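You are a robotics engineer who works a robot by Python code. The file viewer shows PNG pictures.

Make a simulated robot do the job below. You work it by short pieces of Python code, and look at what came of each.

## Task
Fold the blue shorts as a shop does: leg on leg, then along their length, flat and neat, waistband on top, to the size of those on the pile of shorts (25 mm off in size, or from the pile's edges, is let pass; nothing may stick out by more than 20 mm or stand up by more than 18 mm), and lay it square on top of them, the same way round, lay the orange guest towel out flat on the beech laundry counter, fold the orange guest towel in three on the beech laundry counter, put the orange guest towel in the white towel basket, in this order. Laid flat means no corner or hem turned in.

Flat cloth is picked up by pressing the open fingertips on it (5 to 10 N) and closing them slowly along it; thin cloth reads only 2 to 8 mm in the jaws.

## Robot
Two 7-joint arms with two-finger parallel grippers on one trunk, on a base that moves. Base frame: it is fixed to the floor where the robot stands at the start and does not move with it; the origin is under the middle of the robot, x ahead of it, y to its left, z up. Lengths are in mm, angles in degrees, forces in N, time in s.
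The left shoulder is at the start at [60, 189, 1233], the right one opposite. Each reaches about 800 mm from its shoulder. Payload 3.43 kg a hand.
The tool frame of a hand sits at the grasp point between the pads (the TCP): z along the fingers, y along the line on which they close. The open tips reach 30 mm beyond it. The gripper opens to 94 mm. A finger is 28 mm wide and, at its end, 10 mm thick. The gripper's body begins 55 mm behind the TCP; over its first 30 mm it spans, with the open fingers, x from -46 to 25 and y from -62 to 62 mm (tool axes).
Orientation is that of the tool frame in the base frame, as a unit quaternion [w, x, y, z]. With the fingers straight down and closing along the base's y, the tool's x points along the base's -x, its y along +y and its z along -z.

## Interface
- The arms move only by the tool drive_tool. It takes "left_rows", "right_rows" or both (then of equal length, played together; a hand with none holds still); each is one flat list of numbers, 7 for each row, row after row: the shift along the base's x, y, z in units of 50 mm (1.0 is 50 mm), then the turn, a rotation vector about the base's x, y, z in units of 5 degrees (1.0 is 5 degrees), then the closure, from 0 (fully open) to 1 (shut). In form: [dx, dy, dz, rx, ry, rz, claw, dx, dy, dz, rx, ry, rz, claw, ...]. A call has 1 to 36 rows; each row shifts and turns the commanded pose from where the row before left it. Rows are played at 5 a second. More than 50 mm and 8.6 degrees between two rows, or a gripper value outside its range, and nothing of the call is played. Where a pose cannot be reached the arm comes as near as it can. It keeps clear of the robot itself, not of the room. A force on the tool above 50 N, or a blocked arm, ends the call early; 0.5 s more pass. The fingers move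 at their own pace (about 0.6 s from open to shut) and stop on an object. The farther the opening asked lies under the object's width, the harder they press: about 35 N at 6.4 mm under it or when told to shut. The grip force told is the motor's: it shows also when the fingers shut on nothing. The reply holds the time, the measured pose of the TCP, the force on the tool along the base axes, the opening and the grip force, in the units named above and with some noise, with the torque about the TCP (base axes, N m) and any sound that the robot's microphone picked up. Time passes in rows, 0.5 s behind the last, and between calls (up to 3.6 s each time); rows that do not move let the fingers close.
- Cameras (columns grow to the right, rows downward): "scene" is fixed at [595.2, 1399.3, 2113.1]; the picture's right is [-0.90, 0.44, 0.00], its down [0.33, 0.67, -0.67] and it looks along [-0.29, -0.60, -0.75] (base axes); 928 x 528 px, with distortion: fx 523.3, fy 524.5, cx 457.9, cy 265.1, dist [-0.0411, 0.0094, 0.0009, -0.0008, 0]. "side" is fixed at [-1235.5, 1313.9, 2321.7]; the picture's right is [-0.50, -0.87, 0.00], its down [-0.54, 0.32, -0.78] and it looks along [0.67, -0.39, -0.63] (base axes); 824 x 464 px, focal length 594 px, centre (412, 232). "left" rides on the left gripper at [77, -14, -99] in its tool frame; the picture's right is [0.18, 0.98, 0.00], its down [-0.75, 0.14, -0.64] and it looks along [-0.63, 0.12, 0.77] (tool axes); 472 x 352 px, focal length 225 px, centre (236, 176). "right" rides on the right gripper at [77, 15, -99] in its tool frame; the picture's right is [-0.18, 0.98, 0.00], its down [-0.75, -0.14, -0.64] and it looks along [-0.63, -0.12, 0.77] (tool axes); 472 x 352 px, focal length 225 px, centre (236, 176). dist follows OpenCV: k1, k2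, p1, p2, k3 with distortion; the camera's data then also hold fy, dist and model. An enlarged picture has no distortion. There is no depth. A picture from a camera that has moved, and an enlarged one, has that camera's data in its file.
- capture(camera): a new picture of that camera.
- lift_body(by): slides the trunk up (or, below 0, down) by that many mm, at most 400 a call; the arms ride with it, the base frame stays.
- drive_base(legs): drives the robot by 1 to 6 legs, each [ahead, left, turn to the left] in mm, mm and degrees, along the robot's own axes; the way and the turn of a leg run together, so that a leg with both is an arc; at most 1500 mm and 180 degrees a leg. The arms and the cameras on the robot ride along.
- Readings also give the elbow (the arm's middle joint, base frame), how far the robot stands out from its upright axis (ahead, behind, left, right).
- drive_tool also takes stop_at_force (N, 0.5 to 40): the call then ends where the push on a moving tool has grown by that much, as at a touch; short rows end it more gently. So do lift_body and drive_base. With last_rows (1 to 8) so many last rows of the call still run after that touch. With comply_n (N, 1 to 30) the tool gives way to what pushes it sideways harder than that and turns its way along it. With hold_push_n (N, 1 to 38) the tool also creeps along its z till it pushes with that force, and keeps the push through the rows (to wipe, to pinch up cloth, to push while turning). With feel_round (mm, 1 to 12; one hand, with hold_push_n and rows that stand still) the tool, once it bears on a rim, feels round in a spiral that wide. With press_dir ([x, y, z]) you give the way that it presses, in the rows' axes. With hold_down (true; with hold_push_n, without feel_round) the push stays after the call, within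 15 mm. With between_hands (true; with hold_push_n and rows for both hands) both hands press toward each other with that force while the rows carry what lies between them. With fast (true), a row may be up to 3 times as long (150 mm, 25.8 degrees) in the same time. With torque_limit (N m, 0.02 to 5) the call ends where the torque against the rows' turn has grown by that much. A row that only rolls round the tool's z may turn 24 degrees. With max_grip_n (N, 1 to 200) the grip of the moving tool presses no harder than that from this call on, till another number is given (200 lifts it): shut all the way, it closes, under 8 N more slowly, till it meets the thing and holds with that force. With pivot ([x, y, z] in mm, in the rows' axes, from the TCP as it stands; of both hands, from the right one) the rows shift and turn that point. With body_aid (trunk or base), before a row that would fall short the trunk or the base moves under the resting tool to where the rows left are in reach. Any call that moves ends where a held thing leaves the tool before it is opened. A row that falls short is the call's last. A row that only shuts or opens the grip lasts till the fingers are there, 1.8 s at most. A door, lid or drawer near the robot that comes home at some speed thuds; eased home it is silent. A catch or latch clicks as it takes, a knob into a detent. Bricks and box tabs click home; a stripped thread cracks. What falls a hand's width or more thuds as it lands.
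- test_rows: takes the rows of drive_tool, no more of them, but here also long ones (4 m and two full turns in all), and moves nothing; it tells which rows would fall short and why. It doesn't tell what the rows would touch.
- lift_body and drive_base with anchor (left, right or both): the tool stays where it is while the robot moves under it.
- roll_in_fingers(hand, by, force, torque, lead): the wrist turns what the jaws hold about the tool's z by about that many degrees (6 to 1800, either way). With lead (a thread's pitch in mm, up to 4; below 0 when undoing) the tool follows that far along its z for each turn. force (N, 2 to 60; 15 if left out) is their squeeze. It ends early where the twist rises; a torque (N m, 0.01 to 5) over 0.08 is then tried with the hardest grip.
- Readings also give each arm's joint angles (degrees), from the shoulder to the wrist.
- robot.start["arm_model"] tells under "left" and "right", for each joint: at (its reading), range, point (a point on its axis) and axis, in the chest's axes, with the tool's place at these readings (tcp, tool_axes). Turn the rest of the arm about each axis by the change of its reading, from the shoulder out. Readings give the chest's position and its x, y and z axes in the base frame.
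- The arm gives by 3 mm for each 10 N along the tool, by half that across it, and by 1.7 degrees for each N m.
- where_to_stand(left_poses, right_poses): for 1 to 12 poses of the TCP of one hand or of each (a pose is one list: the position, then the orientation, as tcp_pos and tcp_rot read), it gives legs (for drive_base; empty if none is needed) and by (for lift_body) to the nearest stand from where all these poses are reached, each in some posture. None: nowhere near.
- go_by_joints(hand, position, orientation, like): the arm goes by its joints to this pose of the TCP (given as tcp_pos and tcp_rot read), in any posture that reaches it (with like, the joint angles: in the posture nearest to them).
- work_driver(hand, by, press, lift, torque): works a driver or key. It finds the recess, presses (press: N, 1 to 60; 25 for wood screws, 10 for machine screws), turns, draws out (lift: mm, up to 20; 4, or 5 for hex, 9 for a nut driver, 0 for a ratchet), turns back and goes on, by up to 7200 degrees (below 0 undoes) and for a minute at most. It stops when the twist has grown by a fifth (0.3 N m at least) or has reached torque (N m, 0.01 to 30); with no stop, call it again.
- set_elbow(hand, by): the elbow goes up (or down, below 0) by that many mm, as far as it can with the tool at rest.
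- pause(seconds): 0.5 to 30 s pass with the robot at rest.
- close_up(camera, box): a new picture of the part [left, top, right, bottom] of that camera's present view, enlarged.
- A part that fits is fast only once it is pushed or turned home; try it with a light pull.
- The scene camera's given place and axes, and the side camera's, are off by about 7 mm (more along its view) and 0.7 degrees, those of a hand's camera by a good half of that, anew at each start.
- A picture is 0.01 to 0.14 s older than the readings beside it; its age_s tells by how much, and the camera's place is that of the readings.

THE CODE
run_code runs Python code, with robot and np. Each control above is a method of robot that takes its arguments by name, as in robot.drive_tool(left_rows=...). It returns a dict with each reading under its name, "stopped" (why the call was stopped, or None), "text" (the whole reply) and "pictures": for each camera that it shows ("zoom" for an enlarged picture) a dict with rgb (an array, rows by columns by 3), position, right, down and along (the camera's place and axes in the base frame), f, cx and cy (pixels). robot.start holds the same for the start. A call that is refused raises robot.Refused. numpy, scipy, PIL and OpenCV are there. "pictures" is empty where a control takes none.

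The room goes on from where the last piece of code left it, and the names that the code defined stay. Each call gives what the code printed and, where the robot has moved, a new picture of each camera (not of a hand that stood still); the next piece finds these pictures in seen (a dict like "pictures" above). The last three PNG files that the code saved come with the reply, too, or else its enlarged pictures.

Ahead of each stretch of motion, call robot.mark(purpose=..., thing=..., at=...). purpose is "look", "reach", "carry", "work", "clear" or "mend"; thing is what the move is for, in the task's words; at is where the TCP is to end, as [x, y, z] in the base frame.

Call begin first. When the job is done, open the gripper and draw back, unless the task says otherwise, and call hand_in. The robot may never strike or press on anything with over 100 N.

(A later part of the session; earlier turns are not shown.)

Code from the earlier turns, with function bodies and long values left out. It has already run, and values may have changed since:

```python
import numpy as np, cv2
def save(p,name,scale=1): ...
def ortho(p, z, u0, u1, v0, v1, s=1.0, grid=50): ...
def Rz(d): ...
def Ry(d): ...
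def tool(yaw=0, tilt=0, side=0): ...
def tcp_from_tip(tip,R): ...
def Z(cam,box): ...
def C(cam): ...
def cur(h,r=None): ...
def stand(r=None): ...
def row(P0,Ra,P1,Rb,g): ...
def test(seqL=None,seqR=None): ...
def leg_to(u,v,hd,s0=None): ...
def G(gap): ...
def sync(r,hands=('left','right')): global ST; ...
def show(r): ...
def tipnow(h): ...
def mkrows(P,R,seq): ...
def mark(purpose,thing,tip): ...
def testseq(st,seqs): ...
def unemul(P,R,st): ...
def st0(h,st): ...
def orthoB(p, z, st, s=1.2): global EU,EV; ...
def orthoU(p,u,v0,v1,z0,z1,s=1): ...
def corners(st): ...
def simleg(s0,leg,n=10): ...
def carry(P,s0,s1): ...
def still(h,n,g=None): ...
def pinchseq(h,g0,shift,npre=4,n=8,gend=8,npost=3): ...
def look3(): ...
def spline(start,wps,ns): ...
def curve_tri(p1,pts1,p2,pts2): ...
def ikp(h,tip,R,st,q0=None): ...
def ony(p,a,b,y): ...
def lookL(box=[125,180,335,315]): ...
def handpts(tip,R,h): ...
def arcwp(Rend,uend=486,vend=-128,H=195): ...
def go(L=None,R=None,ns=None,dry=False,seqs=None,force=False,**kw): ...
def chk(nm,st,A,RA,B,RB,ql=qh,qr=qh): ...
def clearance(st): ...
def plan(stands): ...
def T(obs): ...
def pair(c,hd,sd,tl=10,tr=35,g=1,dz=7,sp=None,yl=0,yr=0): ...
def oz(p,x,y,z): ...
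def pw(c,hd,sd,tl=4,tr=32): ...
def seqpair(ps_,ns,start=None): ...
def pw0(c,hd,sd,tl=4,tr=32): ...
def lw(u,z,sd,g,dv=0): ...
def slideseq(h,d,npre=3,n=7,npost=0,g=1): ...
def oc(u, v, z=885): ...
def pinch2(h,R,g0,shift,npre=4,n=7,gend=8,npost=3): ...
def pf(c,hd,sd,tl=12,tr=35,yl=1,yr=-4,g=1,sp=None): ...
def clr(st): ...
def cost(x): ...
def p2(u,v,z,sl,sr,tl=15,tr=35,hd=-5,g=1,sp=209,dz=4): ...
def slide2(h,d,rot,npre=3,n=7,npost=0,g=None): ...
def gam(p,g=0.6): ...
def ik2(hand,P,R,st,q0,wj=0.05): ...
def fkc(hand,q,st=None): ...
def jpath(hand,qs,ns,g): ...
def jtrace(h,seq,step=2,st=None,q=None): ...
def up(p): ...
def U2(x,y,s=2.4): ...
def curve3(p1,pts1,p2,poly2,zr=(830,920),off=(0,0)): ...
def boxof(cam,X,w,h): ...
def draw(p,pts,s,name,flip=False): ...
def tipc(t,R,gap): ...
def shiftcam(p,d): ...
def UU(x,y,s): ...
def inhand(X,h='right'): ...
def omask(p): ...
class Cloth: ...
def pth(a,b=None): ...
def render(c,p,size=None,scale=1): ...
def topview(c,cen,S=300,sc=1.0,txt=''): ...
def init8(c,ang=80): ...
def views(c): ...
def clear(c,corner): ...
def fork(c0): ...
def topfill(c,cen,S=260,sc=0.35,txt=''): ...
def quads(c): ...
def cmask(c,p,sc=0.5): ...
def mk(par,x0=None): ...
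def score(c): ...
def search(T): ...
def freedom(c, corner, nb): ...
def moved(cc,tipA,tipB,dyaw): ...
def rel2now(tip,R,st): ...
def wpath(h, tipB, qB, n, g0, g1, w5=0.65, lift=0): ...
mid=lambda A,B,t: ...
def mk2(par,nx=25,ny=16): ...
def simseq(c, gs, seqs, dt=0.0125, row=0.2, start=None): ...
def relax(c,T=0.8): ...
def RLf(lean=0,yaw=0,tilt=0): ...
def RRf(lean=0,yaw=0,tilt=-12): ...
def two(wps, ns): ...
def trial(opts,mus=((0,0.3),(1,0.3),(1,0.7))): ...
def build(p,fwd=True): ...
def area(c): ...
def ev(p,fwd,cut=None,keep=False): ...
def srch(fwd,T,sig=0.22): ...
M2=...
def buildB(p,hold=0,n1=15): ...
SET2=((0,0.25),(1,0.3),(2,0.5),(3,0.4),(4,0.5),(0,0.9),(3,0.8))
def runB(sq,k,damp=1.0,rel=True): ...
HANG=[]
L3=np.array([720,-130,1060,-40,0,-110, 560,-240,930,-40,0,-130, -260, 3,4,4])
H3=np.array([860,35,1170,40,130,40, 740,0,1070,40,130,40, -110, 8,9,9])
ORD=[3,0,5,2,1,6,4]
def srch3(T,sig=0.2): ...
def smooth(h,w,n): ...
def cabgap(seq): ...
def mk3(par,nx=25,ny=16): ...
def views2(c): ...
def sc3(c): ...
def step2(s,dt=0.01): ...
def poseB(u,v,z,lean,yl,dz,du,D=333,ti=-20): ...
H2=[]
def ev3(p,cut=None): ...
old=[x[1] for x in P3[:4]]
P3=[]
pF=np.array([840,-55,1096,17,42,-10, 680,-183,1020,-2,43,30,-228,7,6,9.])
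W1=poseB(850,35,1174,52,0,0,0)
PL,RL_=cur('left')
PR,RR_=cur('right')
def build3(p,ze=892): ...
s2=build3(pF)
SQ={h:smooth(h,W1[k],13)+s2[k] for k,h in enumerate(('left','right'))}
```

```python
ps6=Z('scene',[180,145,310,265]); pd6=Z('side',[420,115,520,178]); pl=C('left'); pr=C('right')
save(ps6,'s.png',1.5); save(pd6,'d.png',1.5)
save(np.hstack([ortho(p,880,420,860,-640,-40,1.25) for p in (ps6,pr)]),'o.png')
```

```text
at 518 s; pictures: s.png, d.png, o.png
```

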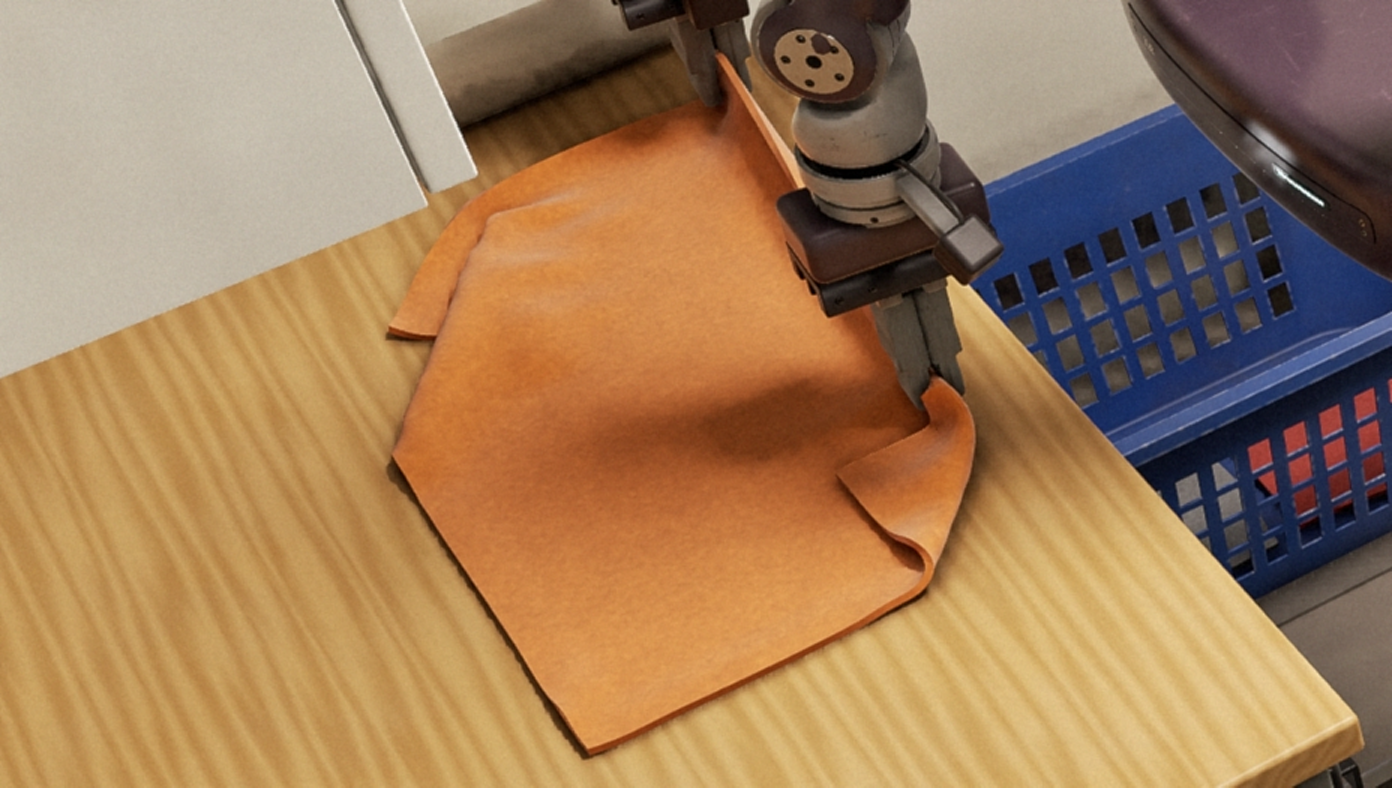

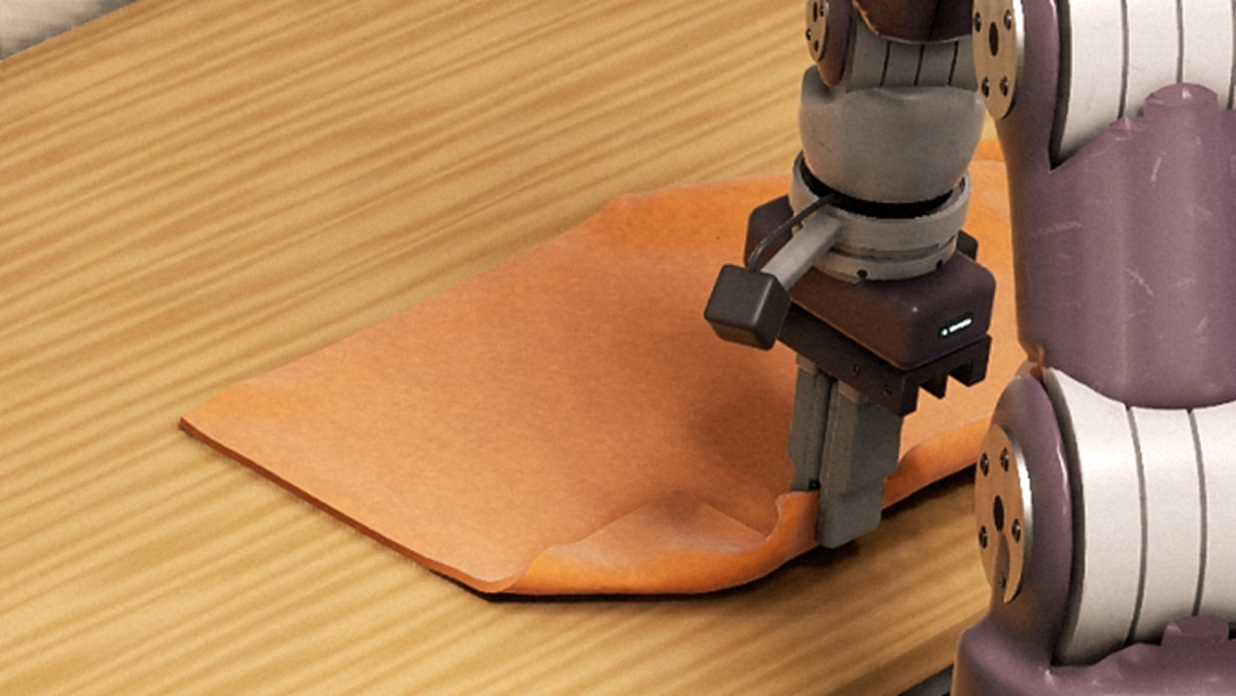

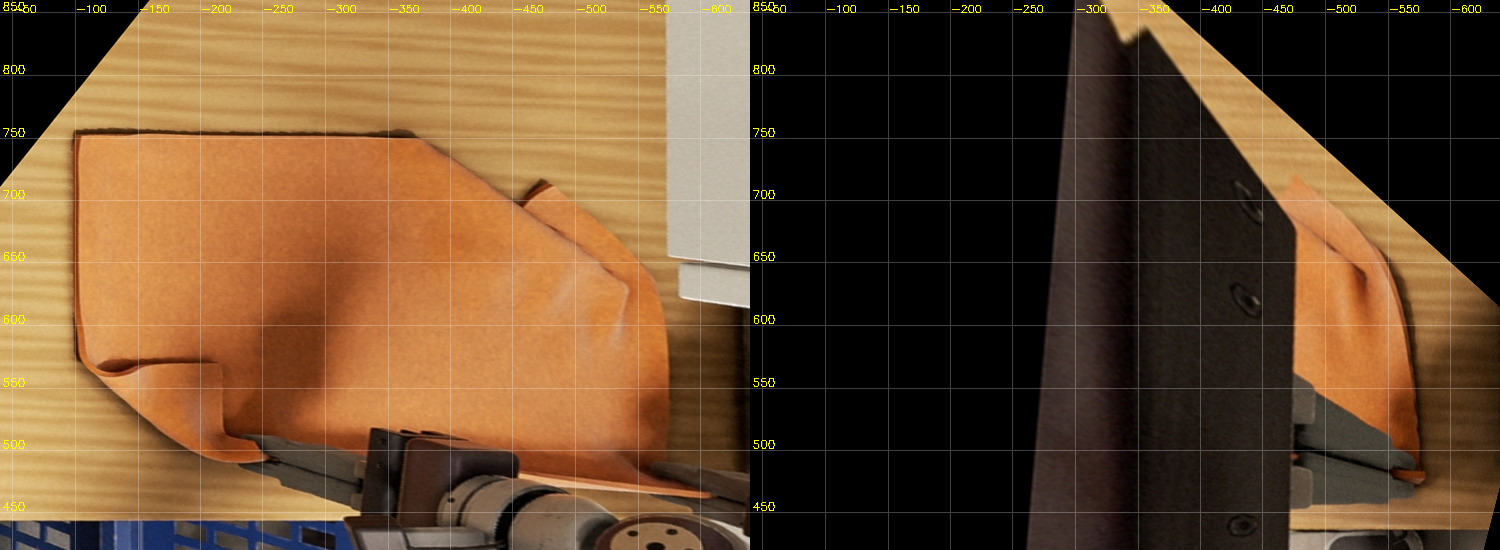

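```python
ps9=Z('scene',[190,165,235,205]); save(ps9,'s.png',1.3)
zr=Z('right',[10,130,130,280]); save(zr,'a.png',1.5)
save(np.hstack([ortho(p,881,560,780,-600,-400,3,grid=20) for p in (ps9,zr)]),'o.png')
```

```text
at 518 s; pictures: s.png, a.png, o.png
```

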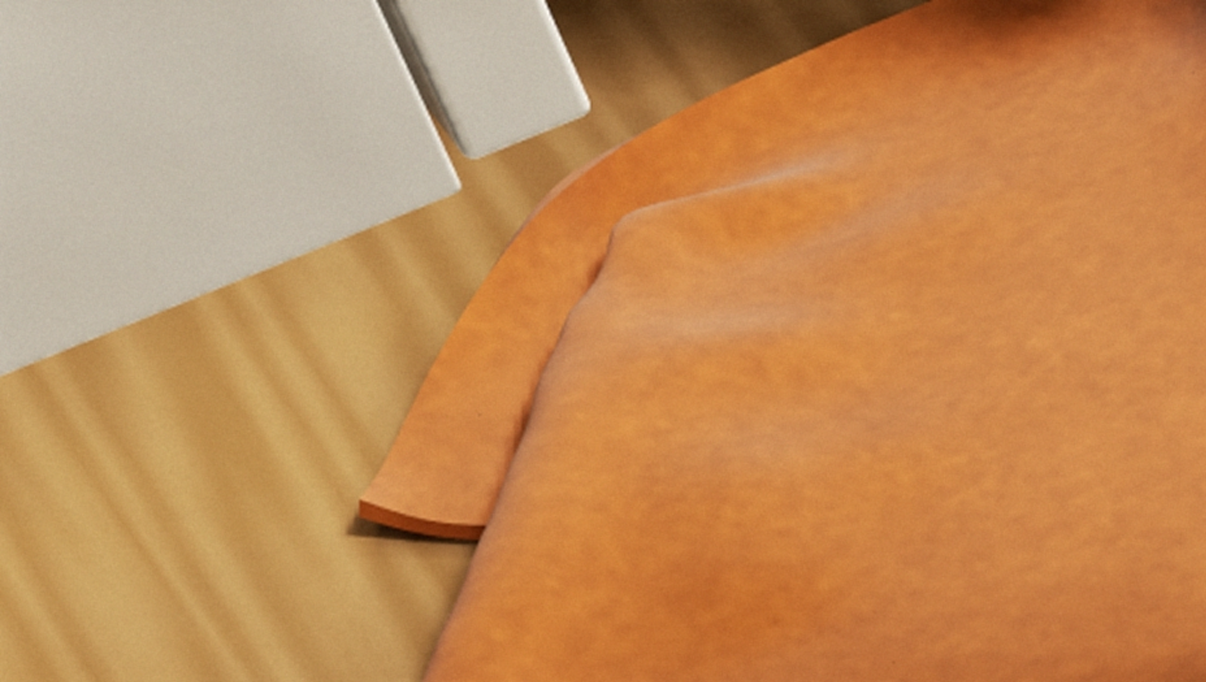

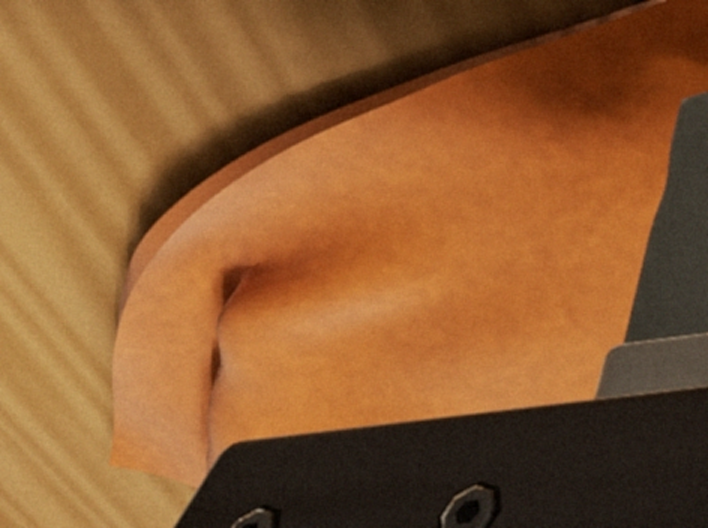

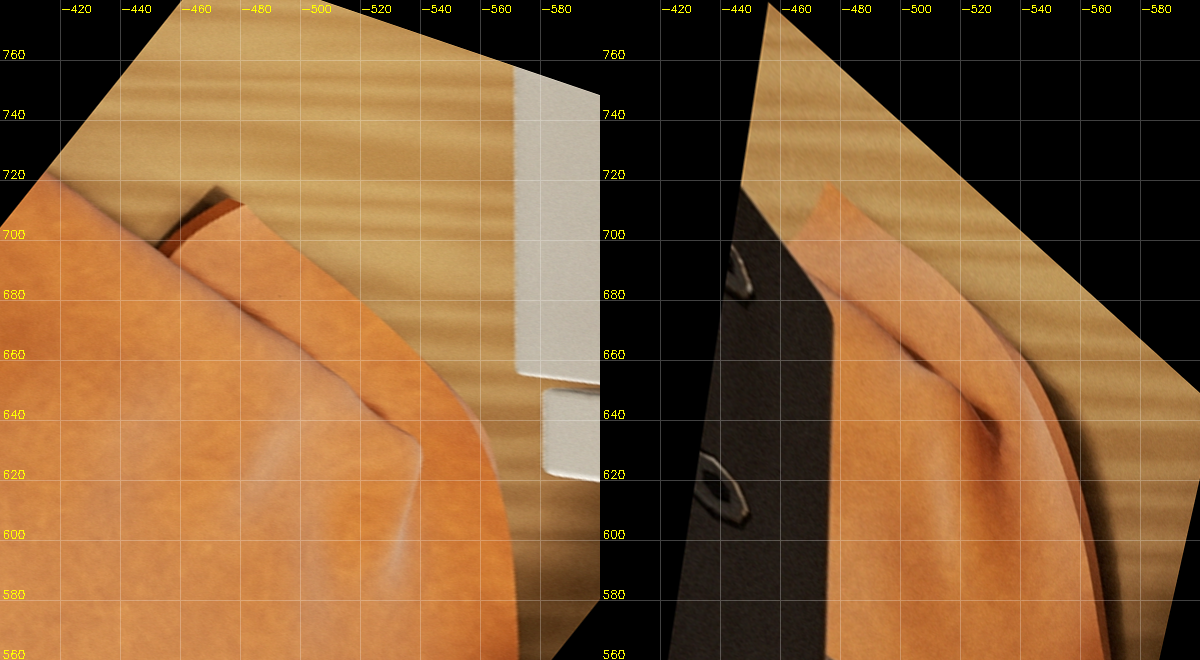

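```python
def leanR(yaw,dirn,ang): return Rz(dirn)@Ry(-ang)@Rz(-dirn)@tool(yaw)
def lowpt(R,g=0):
    pts=np.array([(x,y,0) for x in (-11,11) for y in (-g/2-7,g/2+7)])@R.T; w=np.exp(-(pts[:,2]-pts[:,2].min())/0.7); o=(pts*w[:,None]).sum(0)/w.sum(); o[2]=pts[:,2].min(); return o
RA0=leanR(53,-12,11); RA1=leanR(8,-14,11); print(lowpt(RA0),lowpt(RA1))
pA0=np.array([696,-487,886.])-lowpt(RA0); pA1=np.array([733,-565,886.])-lowpt(RA1)
tr_,Rr_,_=tipnow('right'); Rrel=RRf(0,-4,-6)
wR=[(tr_+[-4,0,-1],Rr_,G(30)),(tr_+[-42,0,-4],Rrel,G(30)),(tr_+[-30,3,32],Rrel,G(30)),(pA0+[-70,-15,50],mid(Rrel,RA0,0.75),1.0),(pA0+[0,0,16],RA0,1.0),(pA0,RA0,1.0)]
nsR=[3,4,3,7,4,2]; sR=spline(tipnow('right'),wR,nsR); q=jtrace('right',sR,3)
print(ik2('right',tcp_from_tip(pA1,RA1),RA1,stand(),q)); go(None,wR,nsR,dry=True); print(handpts(pA1,RA1,'right'))
```

```text
[-10.7  -3.6  -2.1] [-11.2   2.7  -2.4]
right 3 0.0 [23, 19, 18, 131, -60, 12, -49]
right 6 0.0 [29, 18, 18, 134, -48, 9, -66]
right 9 0.0 [30, 14, 17, 134, -23, 14, -93]
right 12 0.0 [26, 13, 16, 128, -11, 20, -93]
right 15 0.0 [16, 21, 15, 113, -4, 26, -79]
right 18 0.0 [11, 29, 13, 99, -2, 30, -67]
right 21 0.0 [9, 38, 13, 89, -2, 29, -59]
right 23 0.0 [9, 40, 13, 89, -2, 27, -59]
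(np.float64(0.028254976700392342), array([ 18.1,  49. ,  11.3,  72.1,   0.8,  36.6, -25.2]))
{'right': [34.6, 3.8]} every row is in reach
{'cam': array([ 643., -558., 1000.]), 'body+': array([ 697., -518.,  964.]), 'body+2': array([ 711., -617.,  971.]), 'body-': array([ 767., -508.,  976.]), 'body-2': array([ 780., -607.,  984.]), 'wrist': array([ 701., -557., 1119.])}
at 518 s; pictures: scene, side
```

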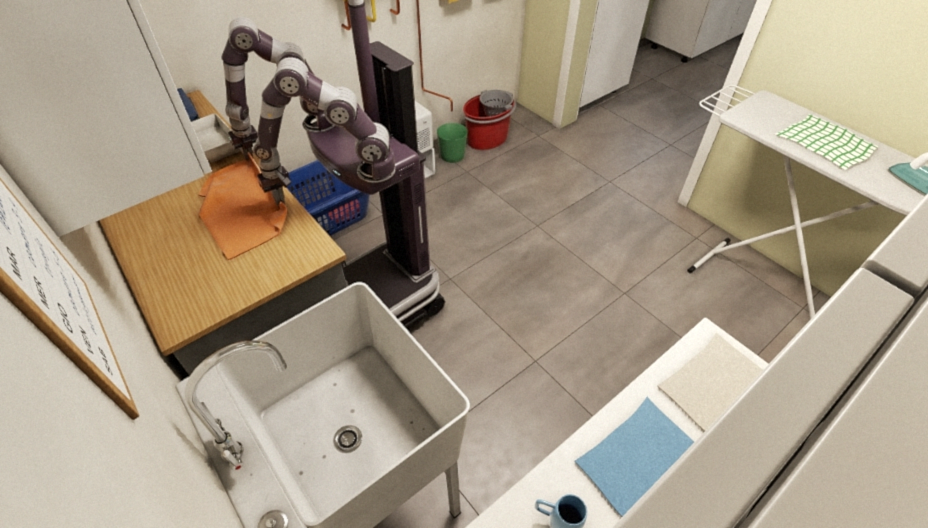

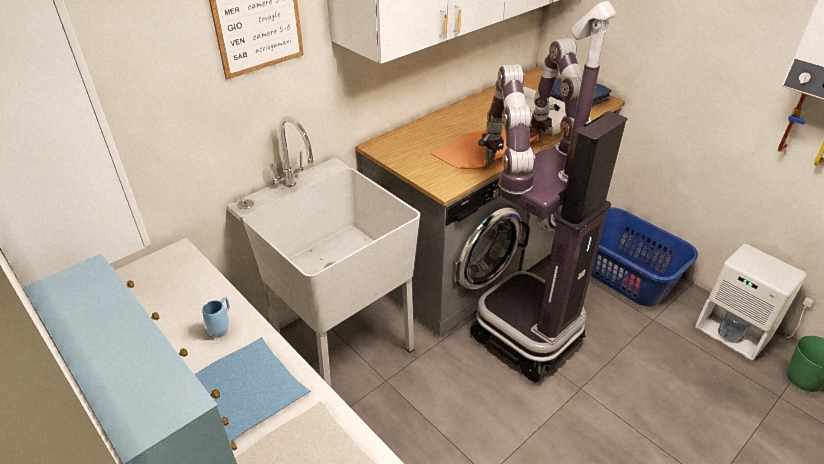

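```python
RA0=leanR(53,-12,3); RA1=leanR(8,-14,4); pA0=np.array([698,-488,886.5]); pA1=np.array([735,-565,886.5])
wR=[(tr_+[-3,0,-1],Rr_,G(30)),(tr_+[-42,0,-4],Rrel,G(30)),(tr_+[-30,3,32],Rrel,G(30)),(pA0+[-70,-15,50],mid(Rrel,RA0,0.75),1.0),(pA0+[1,0,18],RA0,1.0),(pA0,RA0,1.0)]
print(ik2('right',tcp_from_tip(pA1,RA1),RA1,stand(),q))
mark('mend','orange guest towel',tcp_from_tip(pA0,RA0))
r=go(None,wR,[4,4,3,7,4,3])
ps6=Z('scene',[180,145,310,265]); save(ps6,'s.png',1.5); zr=Z('right',[130,50,340,240]); save(zr,'a.png',1.5)
```

```text
(np.float64(0.045196876317805605), array([ 18. ,  52.5,  10.4,  65.4,   0.3,  47.7, -24.6]))
right rows 25 max step 33 mm 3.6 deg
t 523.9 stopped: None stand [ 159.  -228.6    1.6 1120.3]
  left tip [ 502.5 -227.9  891.5] z [0.04, 0.01, -1.0] y [1.0, -0.06, 0.04] gap 5.1 F [-0.1  0.6  0.5] q [-36.0, 38.0, -9.0, 129.0, -5.0, 20.0, -55.0]
  right tip [ 697.4 -488.2  886. ] z [0.05, -0.01, -1.0] y [-0.79, 0.61, -0.04] gap 0.0 F [-0.1 -0.6  0.1] q [10.0, 51.0, -4.0, 92.0, -0.0, 38.0, -61.0]
   right joints allow a turn about the tool's z of: [230.0, -110.0] | stops so far: 1
at 524 s; pictures: scene, right, side, s.png, a.png
```

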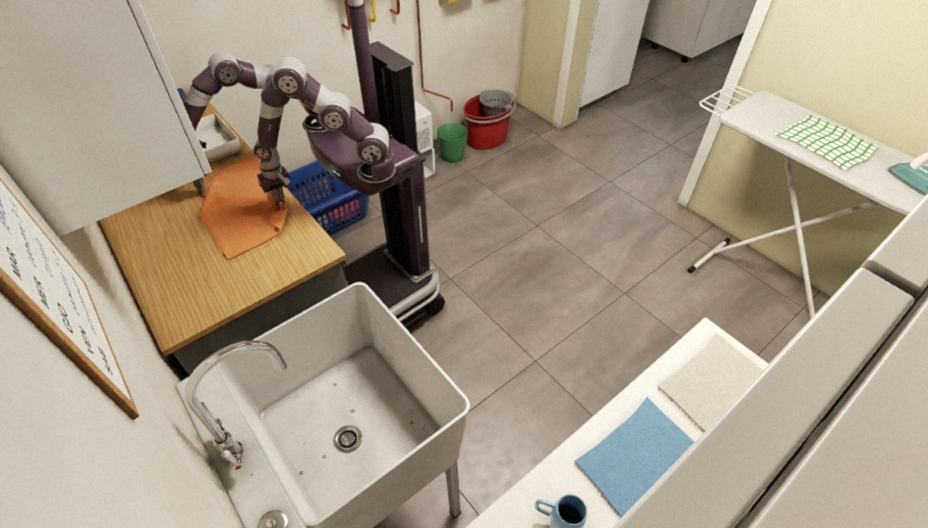

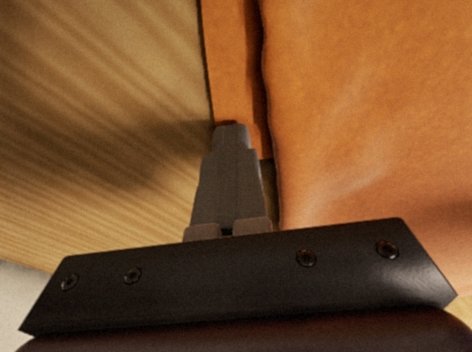

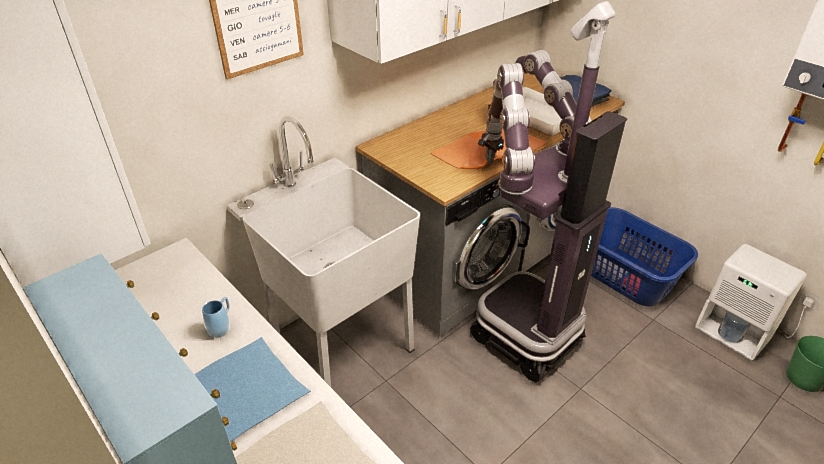

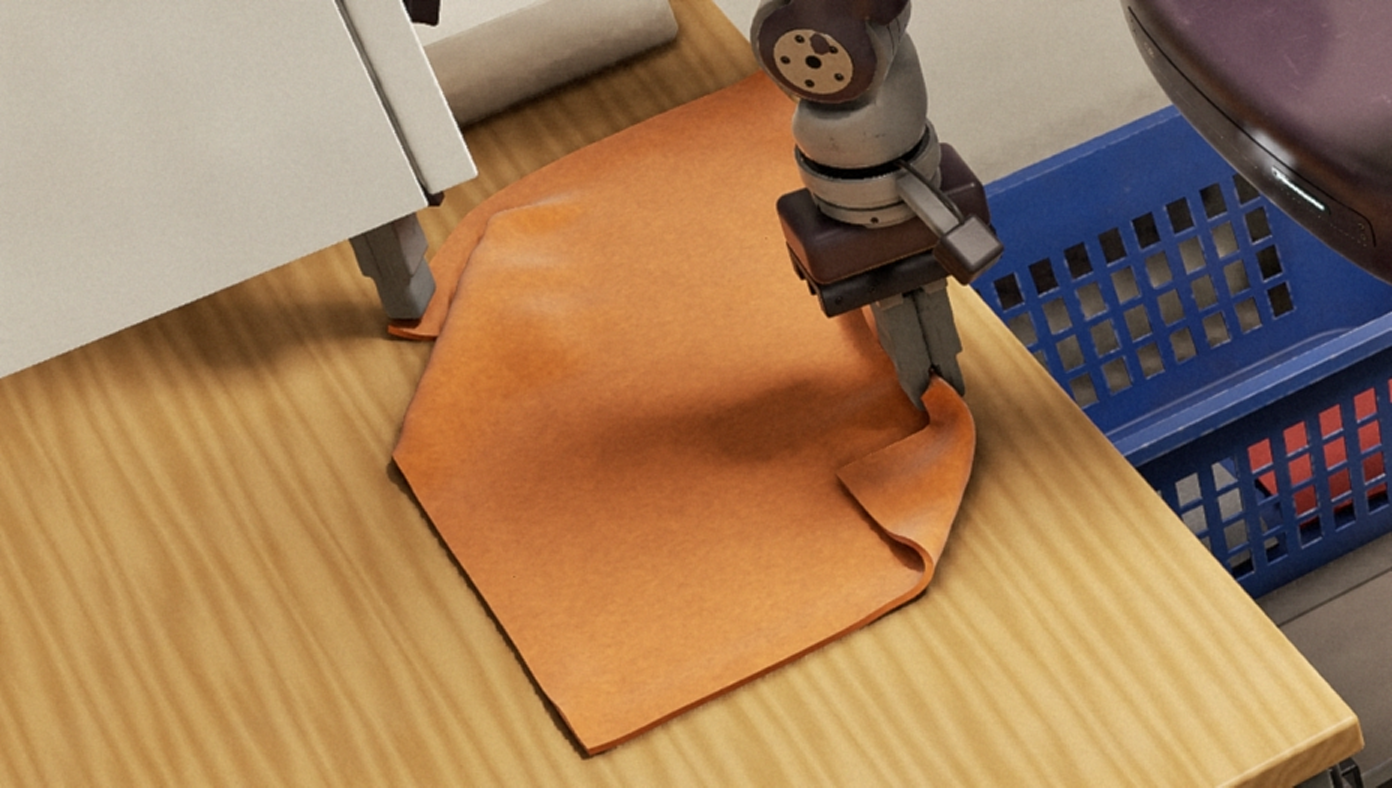

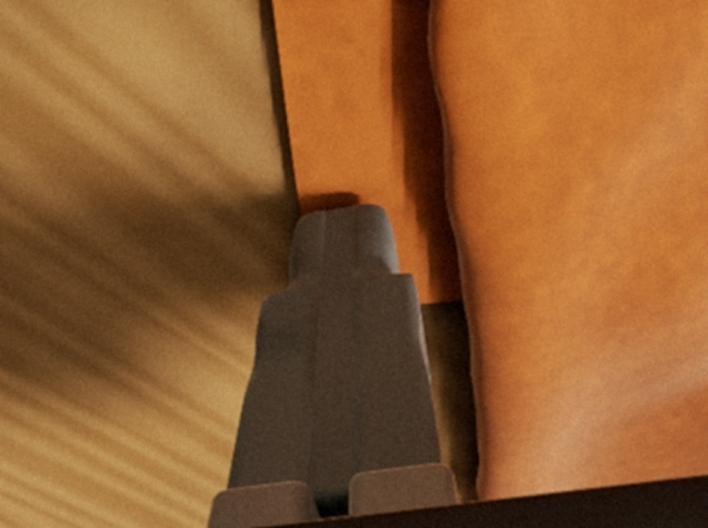

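```python
t_,R_,_=tipnow('right'); z_=t_[2]
sq=still('right',4,1.0)+spline((t_,R_,1.0),[((722,-524,z_),mid(R_,RA1,0.5),1.0),((736,-569,z_),RA1,1.0)],[6,6])
mark('mend','orange guest towel',sq[-1][0])
r=go(seqs={'right':sq},hold_push_n=5,press_dir=[0,0,-1])
ps6=Z('scene',[180,145,310,265]); save(ps6,'s.png',1.5); save(ortho(ps6,882,420,860,-640,-40,1.6),'o.png')
```

```text
right rows 16 max step 9 mm 3.7 deg
t 527.6 stopped: None stand [ 159.  -228.6    1.6 1120.3]
  left tip [ 502.4 -227.7  891.5] z [0.04, 0.01, -1.0] y [1.0, -0.06, 0.04] gap 5.1 F [-0.2  0.7  0.5] q [-36.0, 38.0, -9.0, 129.0, -5.0, 20.0, -55.0]
  right tip [ 736.6 -568.9  877.8] z [0.06, -0.01, -1.0] y [-0.14, 0.99, -0.02] gap 0.0 F [-0.9  1.   4.4] q [18.0, 62.0, -7.0, 74.0, 0.0, 47.0, -26.0]
   right joints allow a turn about the tool's z of: [190.0, -140.0] | stops so far: 1
at 528 s; pictures: scene, right, side, s.png, o.png
```

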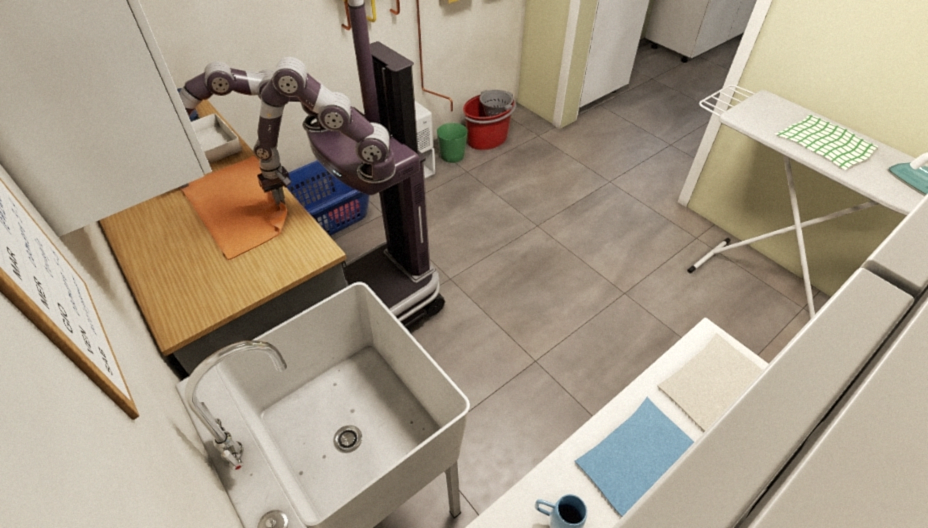

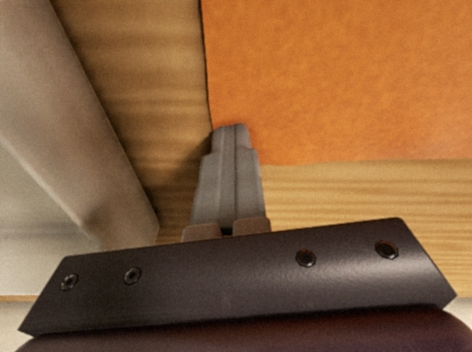

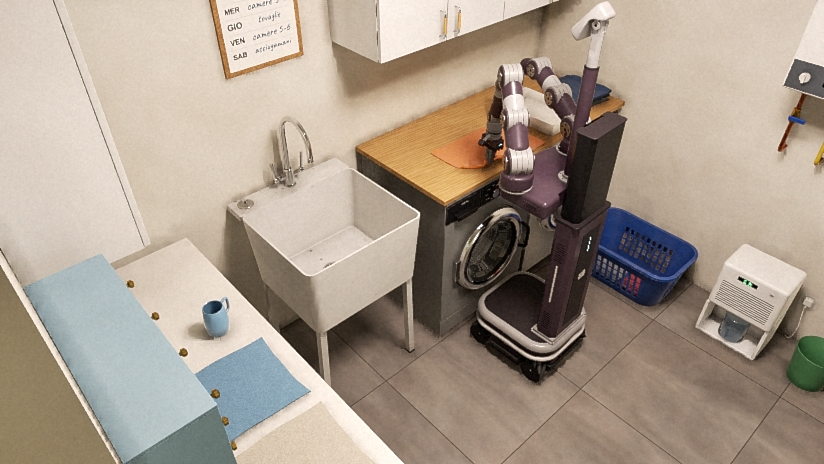

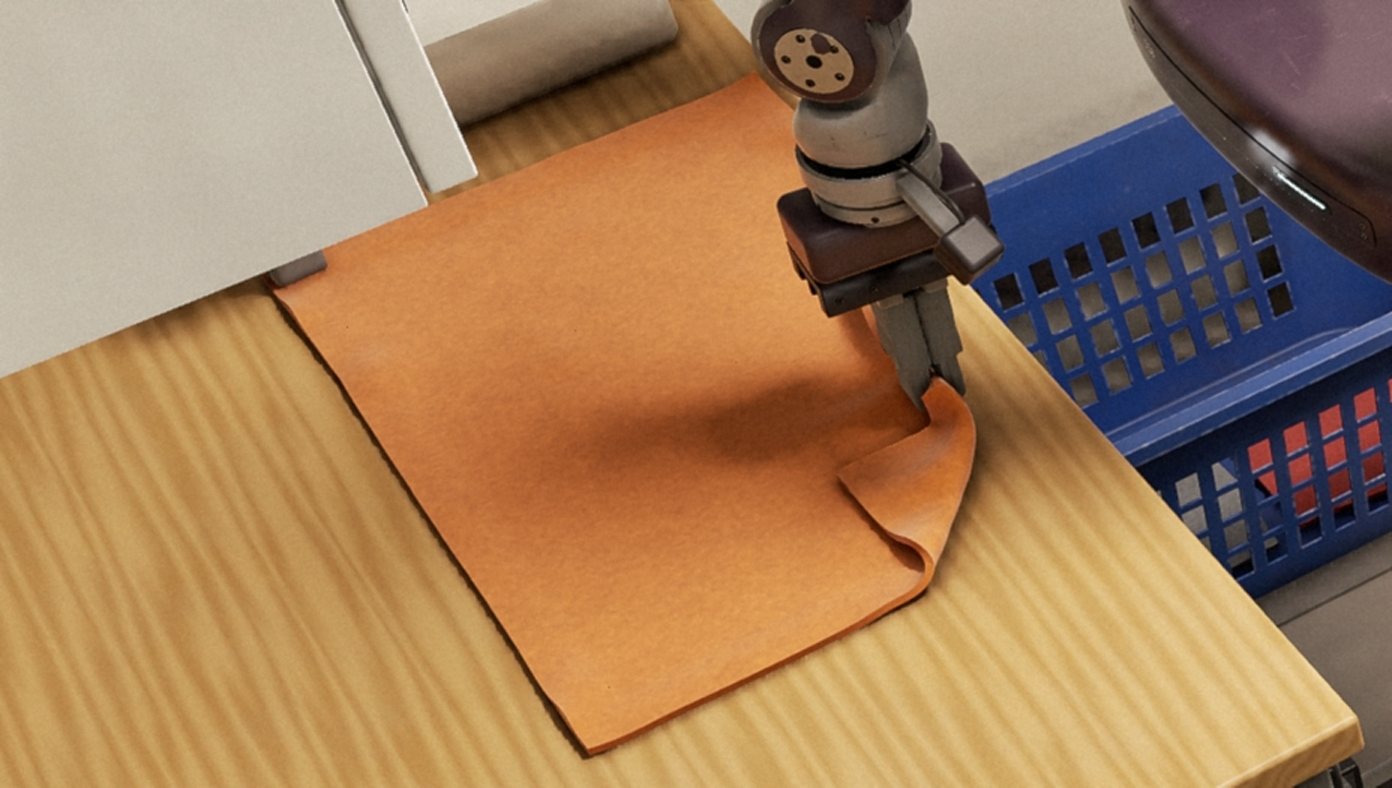

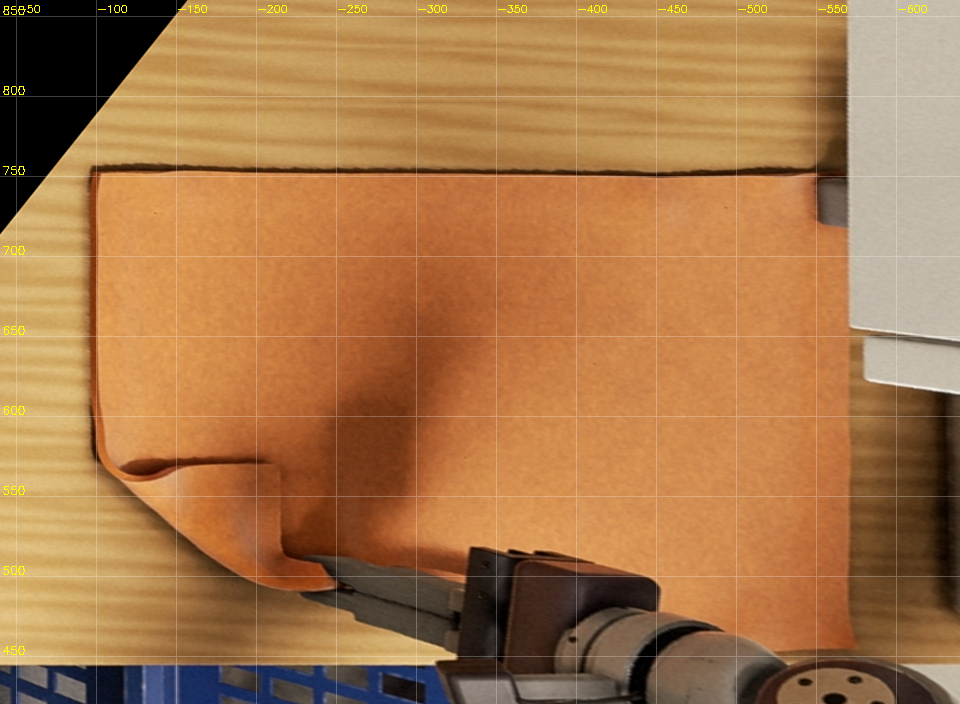

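```python
tl_,Rl_,_=tipnow('left'); Rsw=tool(-70)
wL=[(tl_+[0,0,1],Rl_,G(44)),(tl_+[6,-6,26],Rl_,G(44)),((560,-262,918),Rsw,G(44))]
mark('mend','orange guest towel',tcp_from_tip((560,-262,918),Rsw))
r=go(wL,None,[4,3,4])
ps6=Z('scene',[230,180,305,255]); save(ps6,'s.png',1.4); pl=C('left'); pd6=Z('side',[450,130,515,178]); save(pd6,'d.png',1.3)
save(np.hstack([ortho(p,883,420,660,-400,-80,2.2,grid=20) for p in (ps6,pl)]),'o.png')
```

```text
left rows 11 max step 19 mm 5.9 deg
t 536.0 stopped: None stand [ 159.  -228.6    1.6 1120.3]
  left tip [ 560.2 -261.5  918.5] z [0.0, 0.0, -1.0] y [0.94, 0.34, 0.0] gap 44.5 F [-0.3  0.4  0.6] q [-34.0, 44.0, -13.0, 112.0, -0.0, 36.0, -37.0]
  right tip [ 736.7 -569.1  877.8] z [0.06, -0.01, -1.0] y [-0.14, 0.99, -0.02] gap 0.0 F [-1.   0.9  4.7] q [18.0, 62.0, -7.0, 74.0, 0.0, 47.0, -26.0]
   left joints allow a turn about the tool's z of: [130.0, -210.0] | stops so far: 1
at 536 s; pictures: scene, left, side, s.png, d.png, o.png
```

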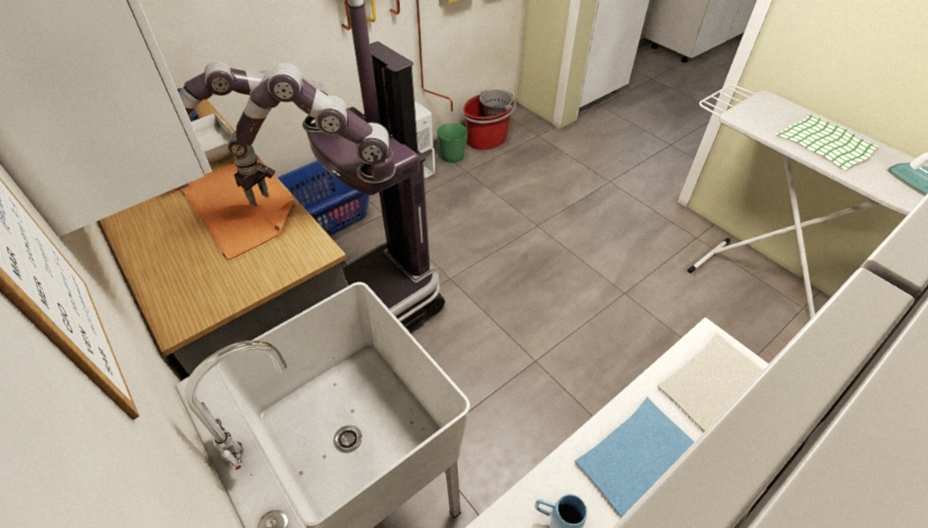

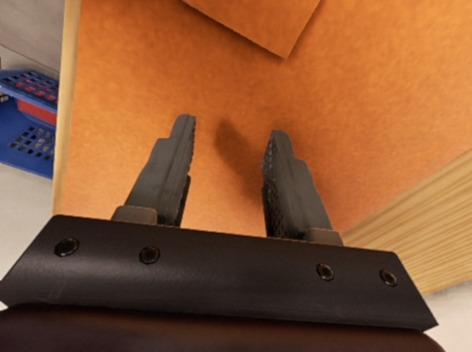

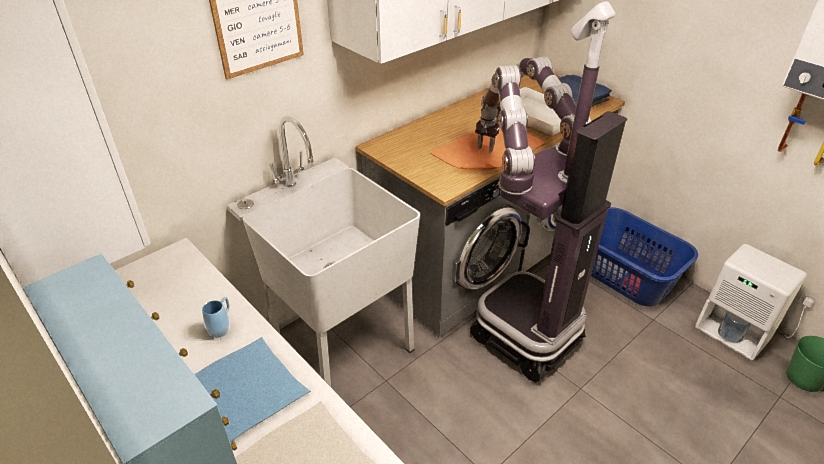

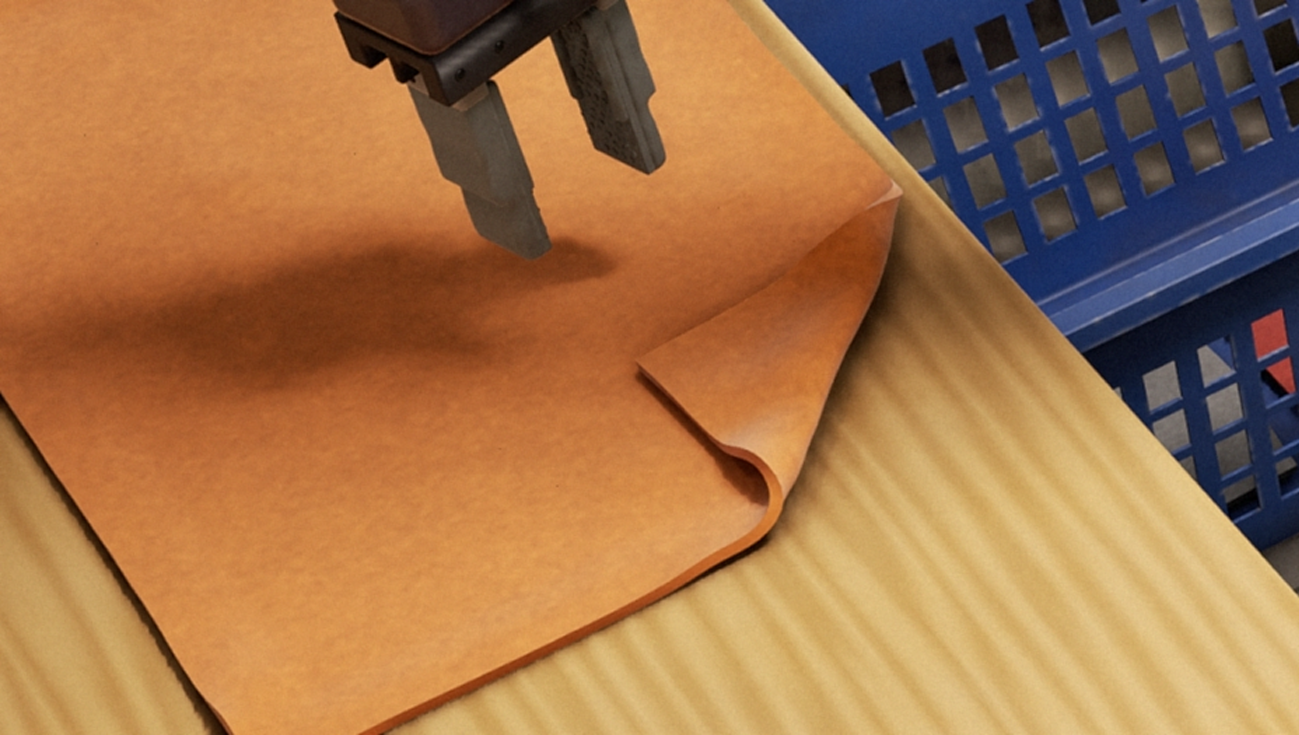

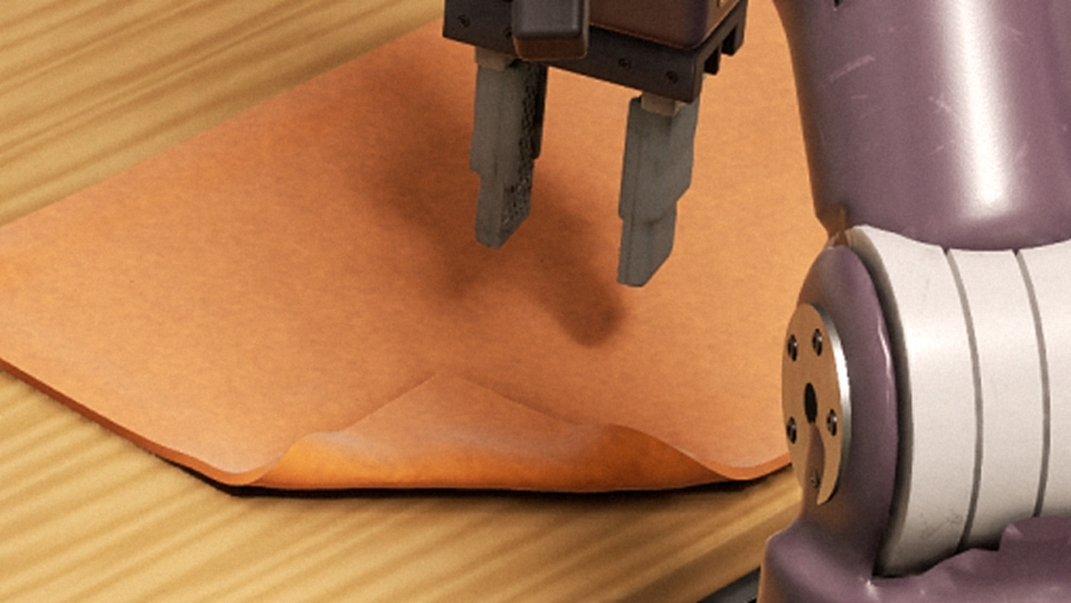

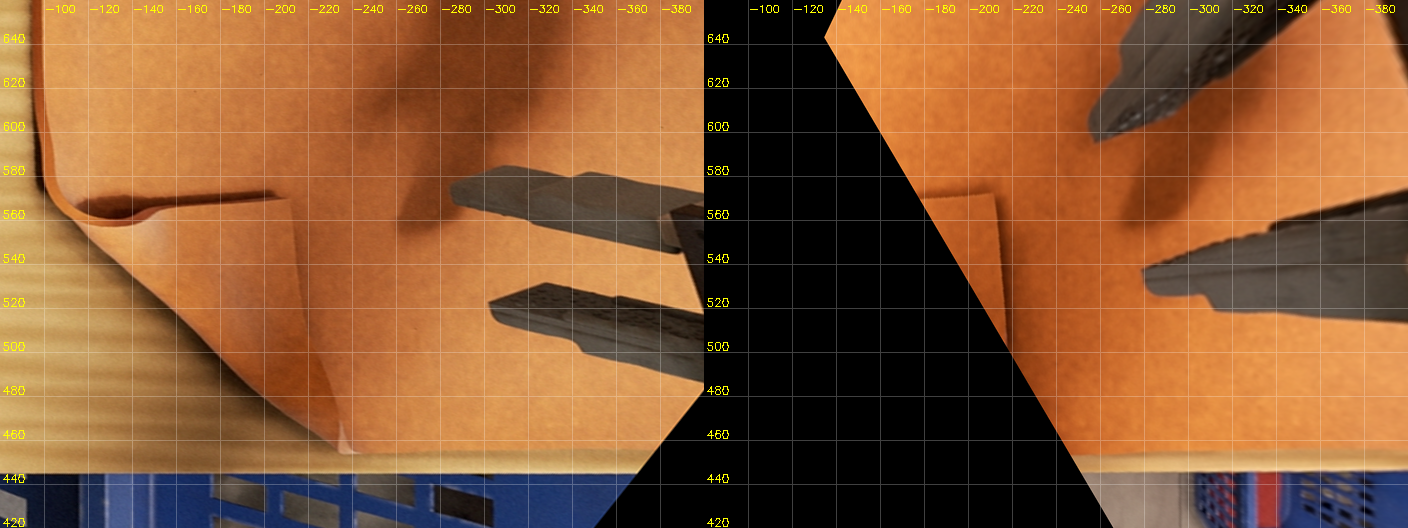

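```python
Rsw=tool(-44); AP=np.array([572,-213,882.]); dsw=np.array([np.cos(np.radians(136)),np.sin(np.radians(136)),0])
mark('mend','orange guest towel',tcp_from_tip(AP,Rsw))
r=go([(AP-3*dsw+[0,0,14],Rsw,G(56)),(AP,Rsw,G(56)),(AP,Rsw,G(56))],None,[5,3,2])
ps6=Z('scene',[230,180,305,255]); save(ps6,'s.png',1.4)
```

```text
left rows 10 max step 14 mm 5.2 deg
t 538.1 stopped: None stand [ 159.  -228.6    1.6 1120.3]
  left tip [ 571.8 -213.8  881.9] z [0.0, -0.0, -1.0] y [0.7, 0.72, -0.0] gap 56.2 F [-0.5  0.5  0.5] q [-28.0, 46.0, -9.0, 114.0, 0.0, 29.0, -18.0]
  right tip [ 736.6 -569.1  877.8] z [0.06, -0.01, -1.0] y [-0.14, 0.99, -0.02] gap 0.0 F [-0.8  0.7  4.2] q [18.0, 62.0, -7.0, 74.0, 0.0, 47.0, -26.0]
   left joints allow a turn about the tool's z of: [150.0, -190.0] | stops so far: 1
at 538 s; pictures: scene, left, side, s.png
```

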